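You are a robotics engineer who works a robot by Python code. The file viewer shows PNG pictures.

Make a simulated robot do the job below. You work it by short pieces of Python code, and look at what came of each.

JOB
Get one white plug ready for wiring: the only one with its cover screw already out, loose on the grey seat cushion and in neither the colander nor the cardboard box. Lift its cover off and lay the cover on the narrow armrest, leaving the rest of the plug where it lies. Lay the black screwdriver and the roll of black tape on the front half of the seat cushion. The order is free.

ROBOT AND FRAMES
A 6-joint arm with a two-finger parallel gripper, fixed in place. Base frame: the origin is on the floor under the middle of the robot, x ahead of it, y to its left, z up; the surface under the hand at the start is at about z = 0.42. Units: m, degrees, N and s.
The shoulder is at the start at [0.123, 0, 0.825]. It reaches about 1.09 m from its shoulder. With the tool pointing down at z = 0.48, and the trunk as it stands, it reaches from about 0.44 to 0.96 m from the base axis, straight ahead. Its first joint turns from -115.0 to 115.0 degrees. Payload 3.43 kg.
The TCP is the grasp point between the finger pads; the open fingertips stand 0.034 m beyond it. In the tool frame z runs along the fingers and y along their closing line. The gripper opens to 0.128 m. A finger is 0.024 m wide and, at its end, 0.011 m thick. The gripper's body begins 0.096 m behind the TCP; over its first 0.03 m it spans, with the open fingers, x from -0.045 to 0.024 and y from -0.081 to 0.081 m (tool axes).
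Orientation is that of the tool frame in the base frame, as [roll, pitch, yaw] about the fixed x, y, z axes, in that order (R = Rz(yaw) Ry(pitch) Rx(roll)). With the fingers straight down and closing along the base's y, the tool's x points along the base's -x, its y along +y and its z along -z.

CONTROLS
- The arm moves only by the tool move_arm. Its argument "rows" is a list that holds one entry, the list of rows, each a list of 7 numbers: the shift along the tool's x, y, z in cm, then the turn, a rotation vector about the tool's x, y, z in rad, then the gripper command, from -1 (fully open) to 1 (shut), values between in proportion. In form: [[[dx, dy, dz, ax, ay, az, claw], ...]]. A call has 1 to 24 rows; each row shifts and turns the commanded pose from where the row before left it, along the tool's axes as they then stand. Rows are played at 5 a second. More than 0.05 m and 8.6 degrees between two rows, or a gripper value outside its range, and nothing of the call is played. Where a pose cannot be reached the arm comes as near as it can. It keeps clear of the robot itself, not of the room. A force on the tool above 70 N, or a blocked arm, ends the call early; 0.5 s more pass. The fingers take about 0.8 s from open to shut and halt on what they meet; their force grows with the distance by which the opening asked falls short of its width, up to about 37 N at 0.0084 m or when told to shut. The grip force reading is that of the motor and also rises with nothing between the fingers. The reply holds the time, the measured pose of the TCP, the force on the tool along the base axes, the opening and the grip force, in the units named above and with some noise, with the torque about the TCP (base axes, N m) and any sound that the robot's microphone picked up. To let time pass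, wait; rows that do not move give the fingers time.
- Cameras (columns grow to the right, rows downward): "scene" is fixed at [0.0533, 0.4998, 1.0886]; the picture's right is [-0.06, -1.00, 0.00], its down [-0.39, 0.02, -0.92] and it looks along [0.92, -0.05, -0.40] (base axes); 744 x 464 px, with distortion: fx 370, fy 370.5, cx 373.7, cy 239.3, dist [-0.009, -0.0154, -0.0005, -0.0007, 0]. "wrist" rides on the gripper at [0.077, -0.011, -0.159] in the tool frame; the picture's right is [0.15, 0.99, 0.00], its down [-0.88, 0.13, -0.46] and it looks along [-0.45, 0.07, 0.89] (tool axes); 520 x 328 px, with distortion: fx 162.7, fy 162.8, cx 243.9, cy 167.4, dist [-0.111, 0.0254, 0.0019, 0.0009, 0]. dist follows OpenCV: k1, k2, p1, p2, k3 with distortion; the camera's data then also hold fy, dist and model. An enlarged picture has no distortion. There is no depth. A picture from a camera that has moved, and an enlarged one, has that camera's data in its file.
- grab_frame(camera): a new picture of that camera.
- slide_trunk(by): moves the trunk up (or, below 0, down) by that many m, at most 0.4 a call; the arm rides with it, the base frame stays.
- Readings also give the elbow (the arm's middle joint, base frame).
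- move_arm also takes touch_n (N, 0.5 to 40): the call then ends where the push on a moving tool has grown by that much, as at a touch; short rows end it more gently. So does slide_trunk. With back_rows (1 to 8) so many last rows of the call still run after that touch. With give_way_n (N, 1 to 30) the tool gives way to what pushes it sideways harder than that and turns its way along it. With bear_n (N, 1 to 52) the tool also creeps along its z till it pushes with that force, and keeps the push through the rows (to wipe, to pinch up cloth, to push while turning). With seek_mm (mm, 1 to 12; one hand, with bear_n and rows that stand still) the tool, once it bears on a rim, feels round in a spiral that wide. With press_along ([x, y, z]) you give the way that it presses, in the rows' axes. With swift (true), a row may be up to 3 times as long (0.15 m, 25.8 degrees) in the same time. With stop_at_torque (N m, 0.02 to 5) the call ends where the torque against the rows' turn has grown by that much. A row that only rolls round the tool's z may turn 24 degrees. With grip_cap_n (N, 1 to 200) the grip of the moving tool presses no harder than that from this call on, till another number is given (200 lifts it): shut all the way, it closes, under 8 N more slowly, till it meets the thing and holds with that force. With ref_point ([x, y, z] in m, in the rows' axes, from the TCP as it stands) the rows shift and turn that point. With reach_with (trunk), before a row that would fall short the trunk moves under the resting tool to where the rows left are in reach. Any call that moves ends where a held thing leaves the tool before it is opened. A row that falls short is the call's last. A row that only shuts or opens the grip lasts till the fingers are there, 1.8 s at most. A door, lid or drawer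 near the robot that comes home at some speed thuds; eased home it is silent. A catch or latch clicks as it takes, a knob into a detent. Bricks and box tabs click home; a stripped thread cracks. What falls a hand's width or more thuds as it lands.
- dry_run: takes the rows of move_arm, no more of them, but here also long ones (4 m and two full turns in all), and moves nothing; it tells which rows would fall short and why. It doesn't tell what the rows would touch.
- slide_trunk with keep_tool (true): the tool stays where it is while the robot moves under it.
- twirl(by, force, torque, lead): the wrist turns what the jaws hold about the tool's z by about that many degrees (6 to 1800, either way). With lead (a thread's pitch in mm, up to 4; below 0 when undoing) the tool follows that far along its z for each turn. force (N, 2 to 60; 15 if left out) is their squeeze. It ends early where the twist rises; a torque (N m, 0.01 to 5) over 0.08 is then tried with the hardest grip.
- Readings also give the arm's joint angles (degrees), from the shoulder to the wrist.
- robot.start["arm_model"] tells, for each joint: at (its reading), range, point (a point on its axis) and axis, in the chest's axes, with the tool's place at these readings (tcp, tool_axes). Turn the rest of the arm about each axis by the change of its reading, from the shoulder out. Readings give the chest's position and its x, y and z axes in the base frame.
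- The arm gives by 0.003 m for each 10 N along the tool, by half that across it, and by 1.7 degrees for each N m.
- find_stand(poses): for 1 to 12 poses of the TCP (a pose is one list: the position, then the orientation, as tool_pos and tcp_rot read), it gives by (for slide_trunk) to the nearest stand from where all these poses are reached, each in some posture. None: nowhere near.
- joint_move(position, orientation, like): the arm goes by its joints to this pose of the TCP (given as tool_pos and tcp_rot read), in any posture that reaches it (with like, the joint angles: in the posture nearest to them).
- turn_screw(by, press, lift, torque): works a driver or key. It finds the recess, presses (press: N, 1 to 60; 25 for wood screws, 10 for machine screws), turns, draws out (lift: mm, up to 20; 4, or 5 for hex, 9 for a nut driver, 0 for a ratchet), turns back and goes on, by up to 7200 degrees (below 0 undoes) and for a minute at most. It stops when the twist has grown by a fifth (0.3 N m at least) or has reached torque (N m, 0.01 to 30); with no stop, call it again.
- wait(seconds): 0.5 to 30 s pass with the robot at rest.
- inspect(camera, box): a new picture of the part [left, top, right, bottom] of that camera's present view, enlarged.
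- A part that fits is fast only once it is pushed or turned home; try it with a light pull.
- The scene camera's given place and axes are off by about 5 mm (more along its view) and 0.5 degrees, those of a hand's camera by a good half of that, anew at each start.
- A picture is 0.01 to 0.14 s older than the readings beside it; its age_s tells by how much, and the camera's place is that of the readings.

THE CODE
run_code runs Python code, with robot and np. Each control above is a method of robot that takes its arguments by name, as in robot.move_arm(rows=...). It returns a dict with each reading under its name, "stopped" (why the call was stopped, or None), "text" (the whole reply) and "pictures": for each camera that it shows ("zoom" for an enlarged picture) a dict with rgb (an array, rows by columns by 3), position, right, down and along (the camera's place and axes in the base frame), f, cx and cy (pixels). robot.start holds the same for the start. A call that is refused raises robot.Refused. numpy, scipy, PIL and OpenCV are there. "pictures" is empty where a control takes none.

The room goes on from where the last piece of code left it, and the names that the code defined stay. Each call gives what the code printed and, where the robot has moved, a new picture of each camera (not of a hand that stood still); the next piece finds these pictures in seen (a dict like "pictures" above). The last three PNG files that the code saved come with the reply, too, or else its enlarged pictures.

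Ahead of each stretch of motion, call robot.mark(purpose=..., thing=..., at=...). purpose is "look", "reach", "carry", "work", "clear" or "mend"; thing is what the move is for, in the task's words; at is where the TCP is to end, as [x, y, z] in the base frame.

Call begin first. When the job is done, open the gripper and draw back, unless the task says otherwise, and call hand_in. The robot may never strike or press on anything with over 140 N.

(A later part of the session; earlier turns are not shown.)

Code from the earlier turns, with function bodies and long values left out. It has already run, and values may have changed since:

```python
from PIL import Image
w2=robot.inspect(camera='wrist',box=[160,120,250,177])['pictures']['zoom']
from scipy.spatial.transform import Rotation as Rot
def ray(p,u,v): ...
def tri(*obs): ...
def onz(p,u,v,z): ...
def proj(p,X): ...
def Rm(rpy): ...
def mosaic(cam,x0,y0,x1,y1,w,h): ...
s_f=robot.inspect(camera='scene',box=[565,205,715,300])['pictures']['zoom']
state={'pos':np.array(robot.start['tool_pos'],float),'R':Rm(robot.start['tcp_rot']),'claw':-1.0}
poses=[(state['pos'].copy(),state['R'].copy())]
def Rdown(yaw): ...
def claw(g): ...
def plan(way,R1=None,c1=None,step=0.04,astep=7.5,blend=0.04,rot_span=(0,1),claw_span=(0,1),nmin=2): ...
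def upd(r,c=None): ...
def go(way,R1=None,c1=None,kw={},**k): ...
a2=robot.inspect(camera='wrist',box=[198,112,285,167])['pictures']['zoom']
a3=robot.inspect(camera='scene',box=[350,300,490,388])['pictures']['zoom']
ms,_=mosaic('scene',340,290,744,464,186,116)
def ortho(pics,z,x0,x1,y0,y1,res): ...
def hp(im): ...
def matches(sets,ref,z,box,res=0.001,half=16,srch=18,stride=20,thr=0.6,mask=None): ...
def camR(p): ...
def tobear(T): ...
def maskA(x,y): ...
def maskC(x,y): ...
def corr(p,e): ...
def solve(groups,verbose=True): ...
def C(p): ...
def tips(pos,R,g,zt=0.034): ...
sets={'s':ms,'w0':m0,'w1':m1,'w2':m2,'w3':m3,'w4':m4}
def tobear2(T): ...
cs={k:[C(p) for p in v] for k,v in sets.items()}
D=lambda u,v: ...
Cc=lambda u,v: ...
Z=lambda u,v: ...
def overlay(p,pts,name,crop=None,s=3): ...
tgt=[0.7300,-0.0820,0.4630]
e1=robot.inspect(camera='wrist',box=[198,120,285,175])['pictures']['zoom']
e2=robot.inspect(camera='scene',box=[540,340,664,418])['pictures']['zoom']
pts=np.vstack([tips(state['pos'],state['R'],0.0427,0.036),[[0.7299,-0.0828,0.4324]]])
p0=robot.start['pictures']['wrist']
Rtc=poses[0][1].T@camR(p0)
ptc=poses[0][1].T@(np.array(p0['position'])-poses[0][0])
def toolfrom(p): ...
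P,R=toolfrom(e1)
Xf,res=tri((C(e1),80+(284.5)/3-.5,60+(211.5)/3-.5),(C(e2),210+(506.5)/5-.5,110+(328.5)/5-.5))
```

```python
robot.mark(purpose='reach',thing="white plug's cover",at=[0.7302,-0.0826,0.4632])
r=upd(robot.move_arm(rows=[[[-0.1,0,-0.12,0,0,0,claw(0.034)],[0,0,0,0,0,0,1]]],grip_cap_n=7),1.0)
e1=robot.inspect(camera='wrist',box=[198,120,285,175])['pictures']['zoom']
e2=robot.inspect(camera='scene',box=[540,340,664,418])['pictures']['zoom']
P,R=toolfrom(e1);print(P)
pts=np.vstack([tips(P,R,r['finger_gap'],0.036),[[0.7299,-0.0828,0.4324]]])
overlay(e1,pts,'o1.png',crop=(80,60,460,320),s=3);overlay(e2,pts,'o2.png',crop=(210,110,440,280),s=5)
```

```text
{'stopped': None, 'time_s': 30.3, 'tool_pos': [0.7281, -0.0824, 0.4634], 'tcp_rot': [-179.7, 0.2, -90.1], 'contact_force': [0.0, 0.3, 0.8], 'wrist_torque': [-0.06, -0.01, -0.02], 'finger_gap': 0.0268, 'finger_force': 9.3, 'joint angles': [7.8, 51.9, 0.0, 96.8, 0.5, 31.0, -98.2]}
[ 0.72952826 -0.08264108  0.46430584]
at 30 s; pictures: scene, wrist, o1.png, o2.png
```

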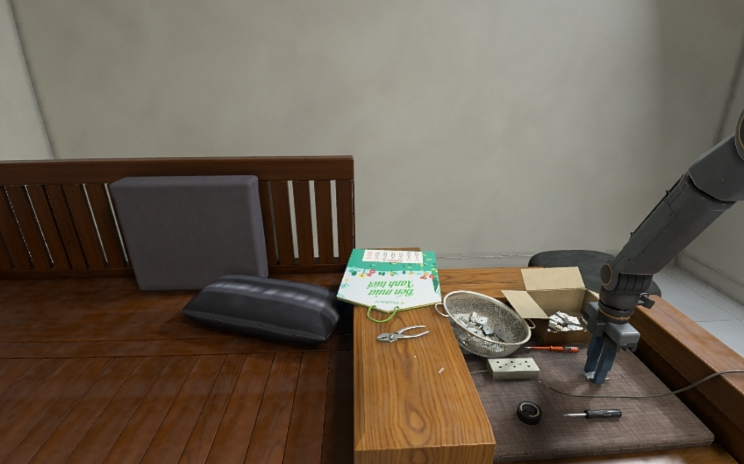

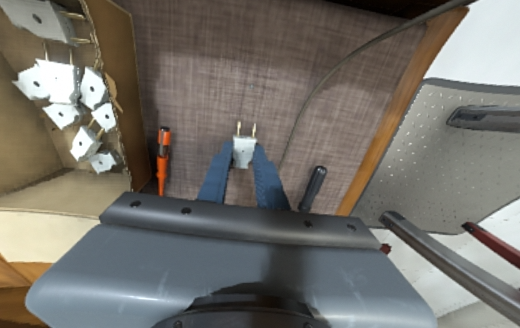

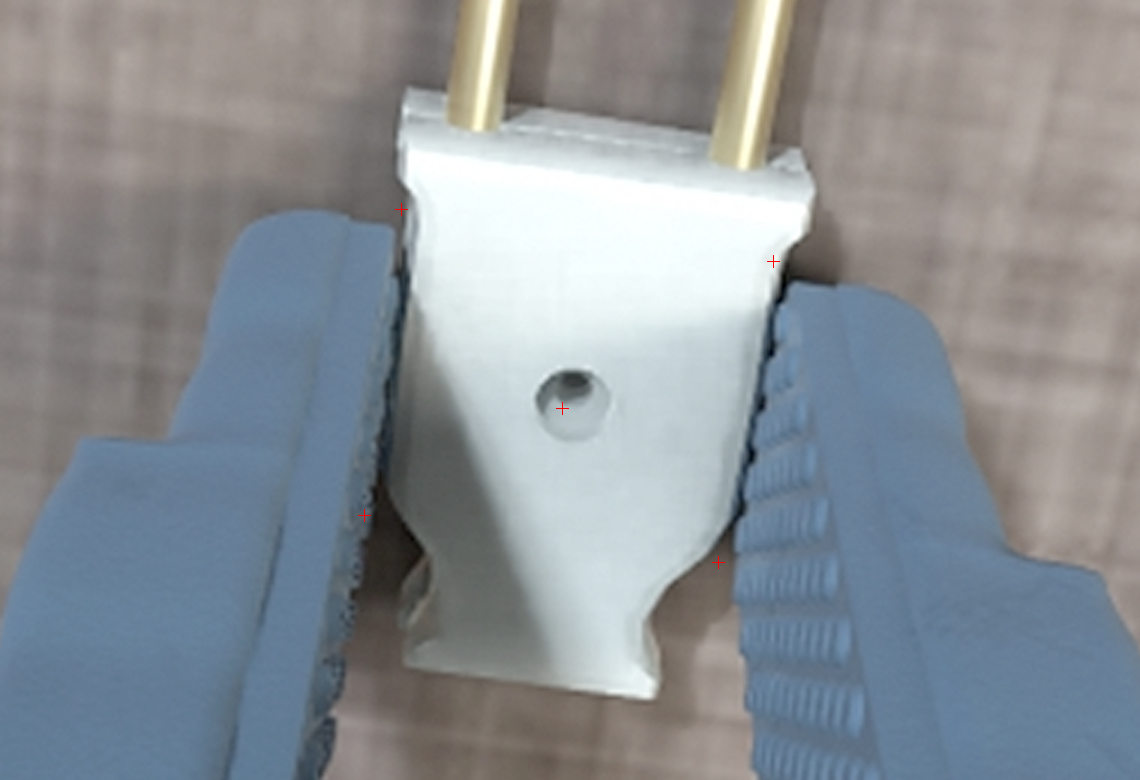

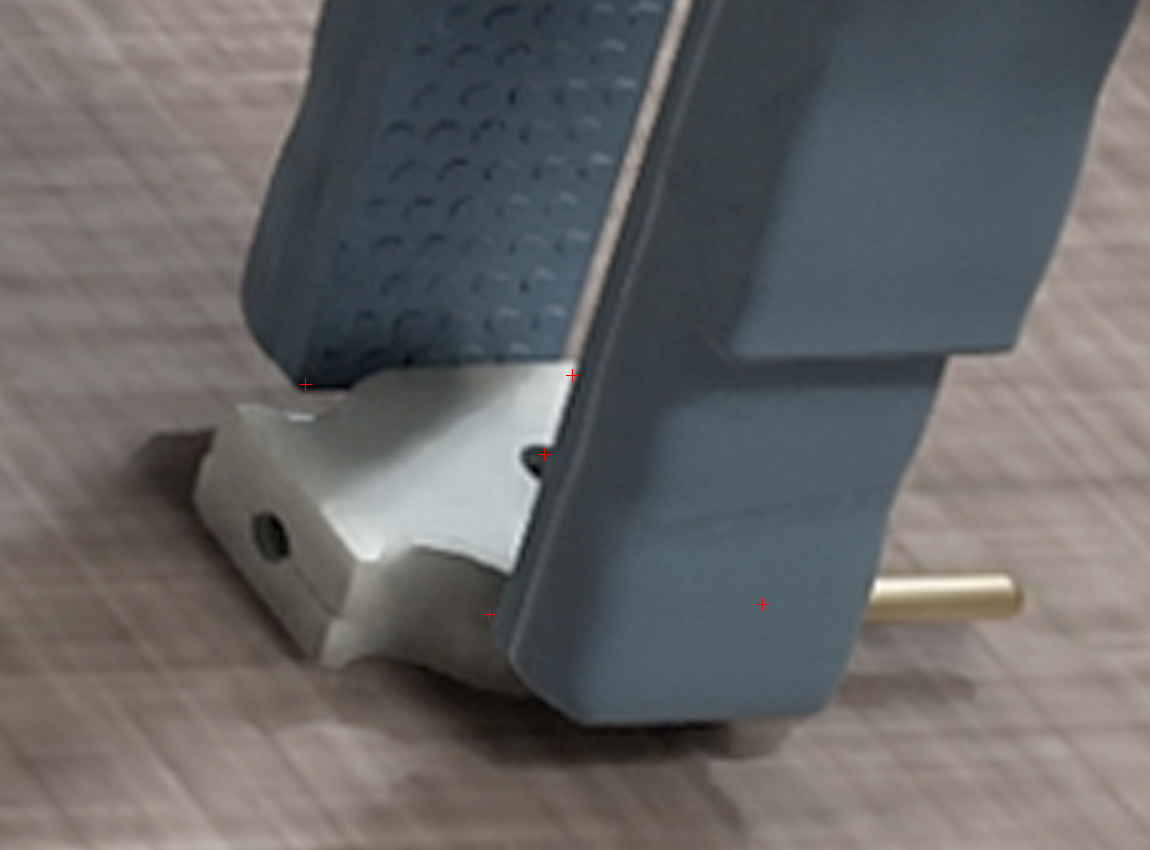

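```python
zg=0.4638
robot.mark(purpose='carry',thing="white plug's cover",at=[0.73,-0.308,0.5765])
r=go([state['pos']+[0,0,0.025]],step=0.007)
e1=robot.inspect(camera='wrist',box=[190,108,295,175])['pictures']['zoom']
e2=robot.inspect(camera='scene',box=[540,340,664,418])['pictures']['zoom']
```

```text
6 rows
{'stopped': None, 'time_s': 31.8, 'tool_pos': [0.7289, -0.082, 0.4888], 'tcp_rot': [-179.7, 0.2, -90.1], 'contact_force': [-1.0, 0.6, -0.4], 'wrist_torque': [0.02, -0.02, 0.05], 'finger_gap': 0.0269, 'finger_force': 8.7, 'joint angles': [7.8, 49.2, 0.0, 97.5, 0.5, 33.0, -98.2]}
heard: pop
at 32 s; pictures: scene, wrist, 133_zoom.png, 134_zoom.png
```

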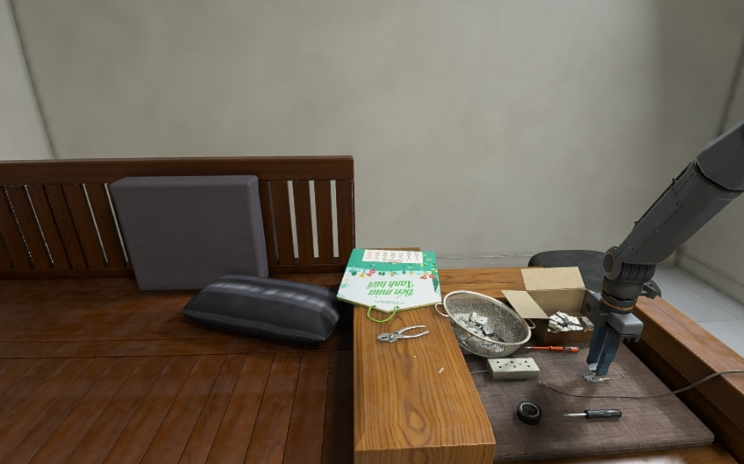

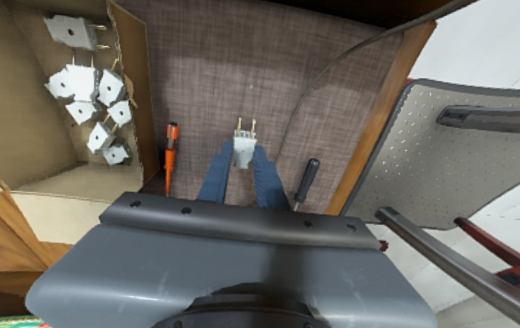

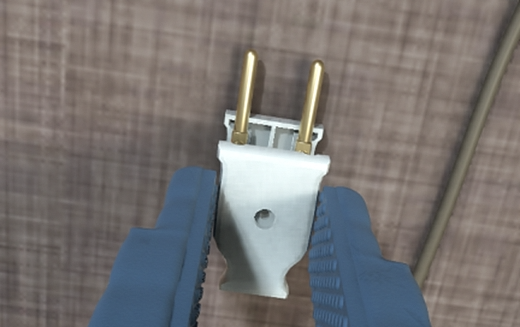

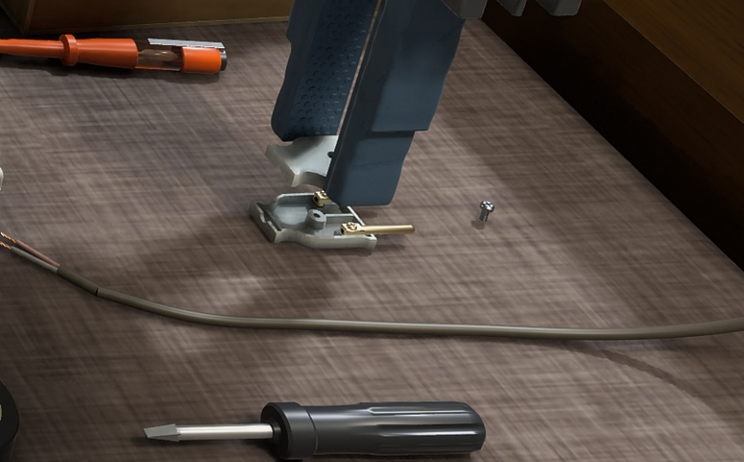

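```python
way=[[0.729,-0.085,0.625],[0.72,-0.308,0.63],[0.72,-0.308,0.590]]
print(robot.dry_run(rows=[plan(way,Rdown(90),blend=0.07,step=0.035)])['text'])
robot.mark(purpose='carry',thing="white plug's cover",at=[0.72,-0.308,0.5765])
r=go(way,Rdown(90),blend=0.07,step=0.035)
m5,_=mosaic('wrist',60,60,420,200,130,82)
cs['w5']=[C(p) for p in m5];sets['w5']=m5
T=matches({k:cs[k] for k in ('s','w5')},'w5',0.538,(0.58,0.92,-0.39,-0.23),mask=lambda x,y:-0.345<y<-0.275 and x>0.63,stride=10,srch=10,thr=0.5)
zs=[]
for t in T:
    obs=[(cs[k][0],*proj(cs[k][0],X_)[0]) for k,X_ in t.items()];X_,res=tri(*obs)
    if max(res)<0.001: zs.append(X_[2])
print(len(zs),np.percentile(zs,[10,50,90]) if zs else None)
e1=robot.inspect(camera='wrist',box=[170,90,320,200])['pictures']['zoom']
e2=robot.inspect(camera='scene',box=[620,290,744,368])['pictures']['zoom']
```

```text
every row is in reach
13 rows
{'stopped': None, 'time_s': 34.8, 'tool_pos': [0.7213, -0.3079, 0.589], 'tcp_rot': [-179.9, 0.1, -89.5], 'contact_force': [0.1, 0.4, 0.5], 'wrist_torque': [-0.02, 0.01, -0.05], 'finger_gap': 0.0269, 'finger_force': 9.3, 'joint angles': [27.3, 46.0, 0.0, 85.5, 0.0, 48.6, -117.8]}
117 [0.5368  0.5373  0.53784]
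at 35 s; pictures: scene, wrist, 145_zoom.png, 146_zoom.png, 147_zoom.png
```

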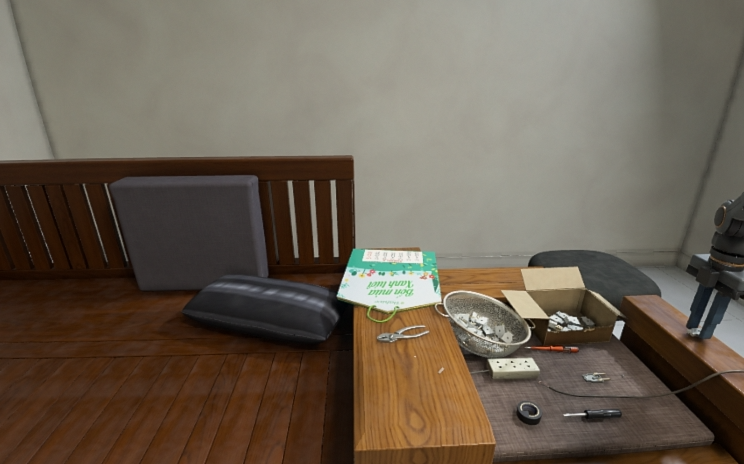

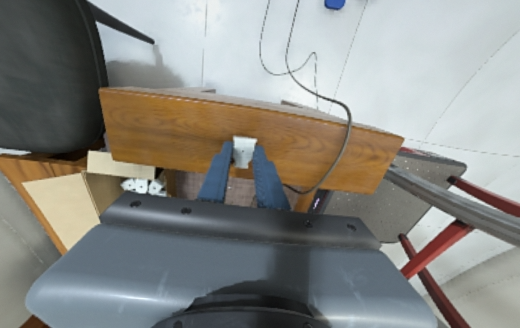

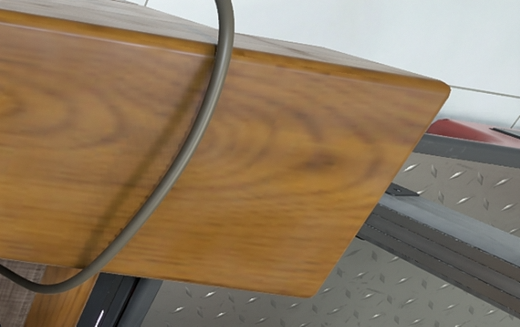

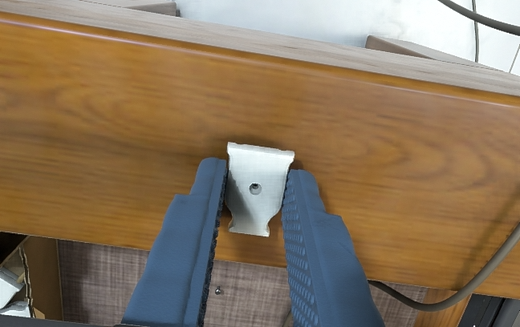

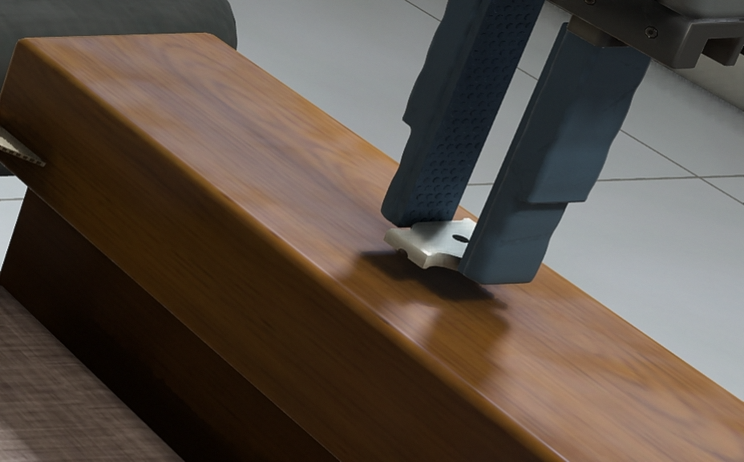

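```python
robot.mark(purpose='carry',thing="white plug's cover",at=[0.721,-0.308,0.576])
r=go([state['pos']-[0,0,0.0155]],step=0.0025,kw=dict(touch_n=2.0))
e1=robot.inspect(camera='wrist',box=[190,108,295,175])['pictures']['zoom']
e2=robot.inspect(camera='scene',box=[620,290,744,368])['pictures']['zoom']
print(toolfrom(e1)[0])
```

```text
9 rows
{'stopped': "stopped in row 9: the force on the tool changed by as much as was asked; the commanded pose now lies on the row's line, as far along as the tool got", 'time_s': 37.2, 'tool_pos': [0.721, -0.308, 0.5768], 'tcp_rot': [-179.9, 0.0, -89.5], 'contact_force': [0.9, 0.0, 1.1], 'wrist_torque': [-0.02, -0.01, -0.01], 'finger_gap': 0.0269, 'finger_force': 8.7, 'joint angles': [27.2, 47.0, 0.0, 85.6, 0.0, 47.4, -117.7]}
[ 0.72143454 -0.30994073  0.57718048]
at 37 s; pictures: scene, wrist, 150_zoom.png, 151_zoom.png
```

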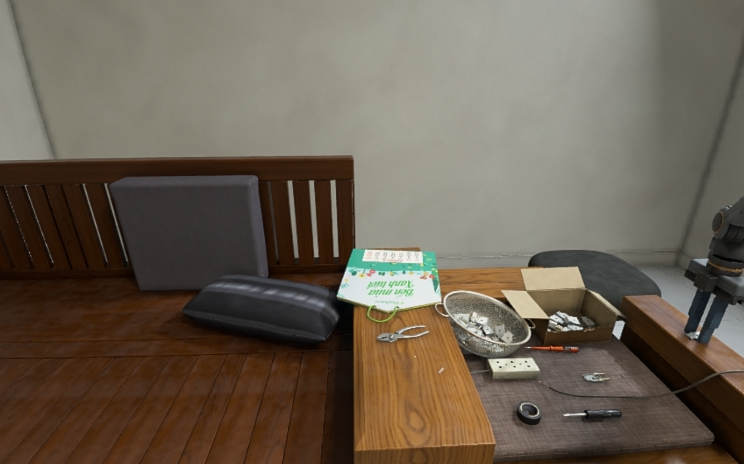

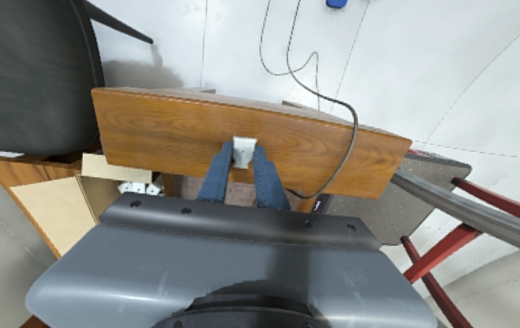

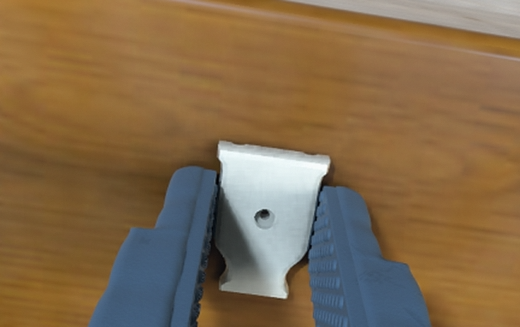

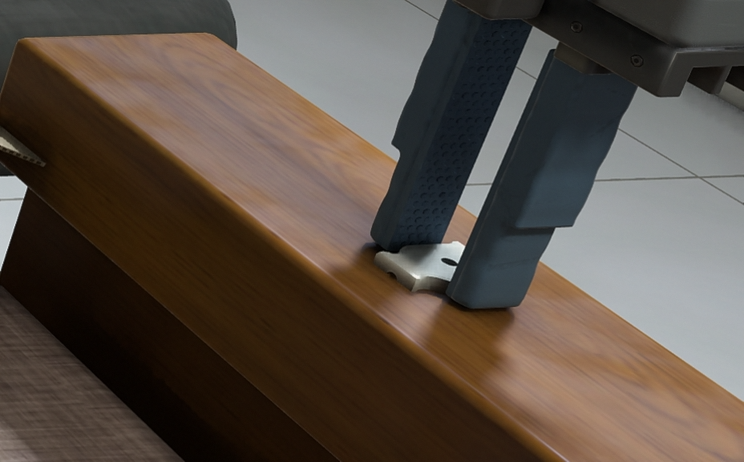

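```python
tgt=[0.68,-0.27,0.75]
robot.mark(purpose='clear',thing="white plug's cover",at=tgt)
r=upd(robot.move_arm(rows=[[[0,0,0,0,0,0,claw(0.045)]]]),claw(0.045))
r=go([[0.721,-0.308,0.68],tgt],c1=-1.0,blend=0.05,claw_span=(0.1,0.9),kw=dict(grip_cap_n=200))
mf,_=mosaic('scene',340,290,744,464,186,116)
ims=[ortho([C(p) for p in m],0.419,0.5,1.1,-0.3,0.27,0.0012)[0] for m in (ms,mf)]
Image.fromarray(np.hstack(ims)).save('o1.png')
f1=robot.inspect(camera='scene',box=[340,230,744,464])['pictures']['zoom'];Image.fromarray(f1['rgb']).save('f1.png')
f2=robot.inspect(camera='scene',box=[500,350,650,444])['pictures']['zoom'];Image.fromarray(f2['rgb']).save('f2.png')
```

```text
{'stopped': None, 'time_s': 37.9, 'tool_pos': [0.721, -0.3081, 0.5766], 'tcp_rot': [-179.9, 0.0, -89.5], 'contact_force': [-0.3, 0.0, 0.6], 'wrist_torque': [-0.04, -0.02, 0.0], 'finger_gap': 0.0451, 'finger_force': 0.0, 'joint angles': [27.2, 47.0, 0.0, 85.5, 0.0, 47.4, -117.7]}
7 rows
{'stopped': None, 'time_s': 39.8, 'tool_pos': [0.6807, -0.2697, 0.7507], 'tcp_rot': [180.0, 0.1, -89.6], 'contact_force': [-0.2, -0.3, 0.5], 'wrist_torque': [0.02, -0.02, 0.0], 'finger_gap': 0.1277, 'finger_force': 0.1, 'joint angles': [25.8, 28.3, 0.0, 91.8, 0.0, 60.0, -116.3]}
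at 40 s; pictures: scene, wrist, o1.png, f1.png, f2.png
```

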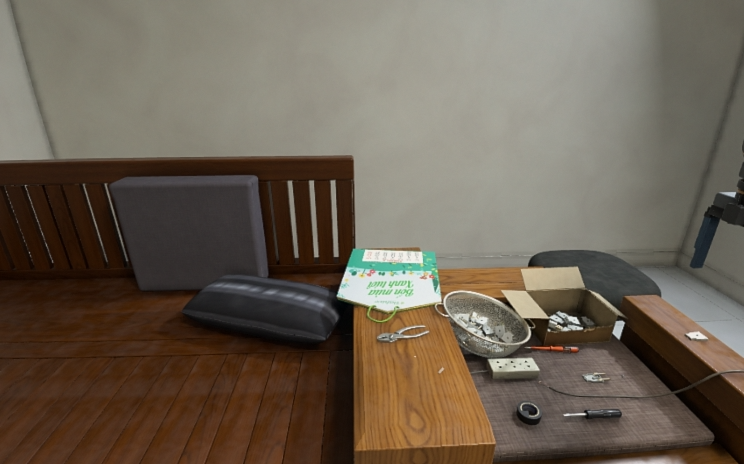

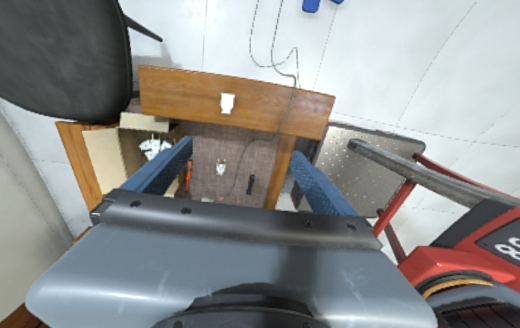

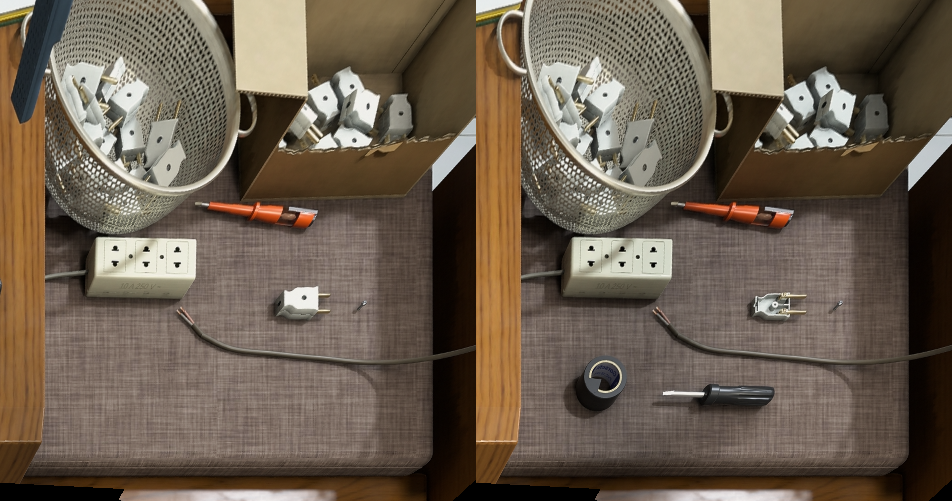

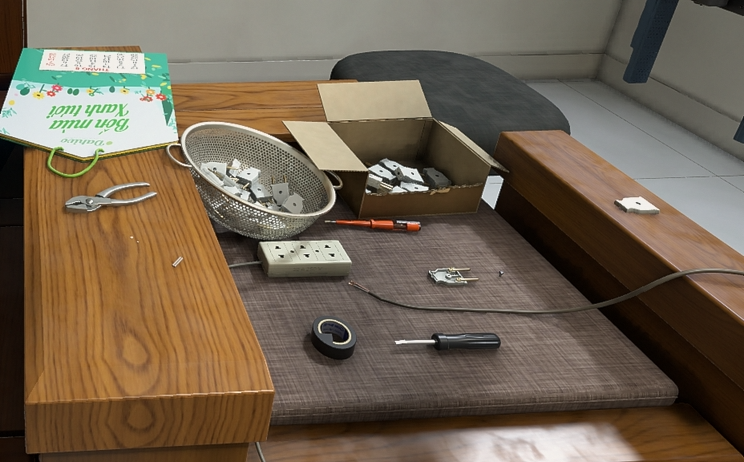

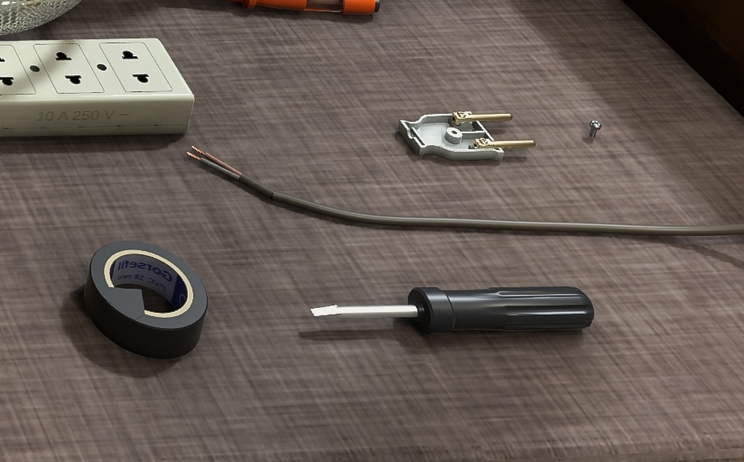

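Request:
hand_in()

```text
Handed in.
```

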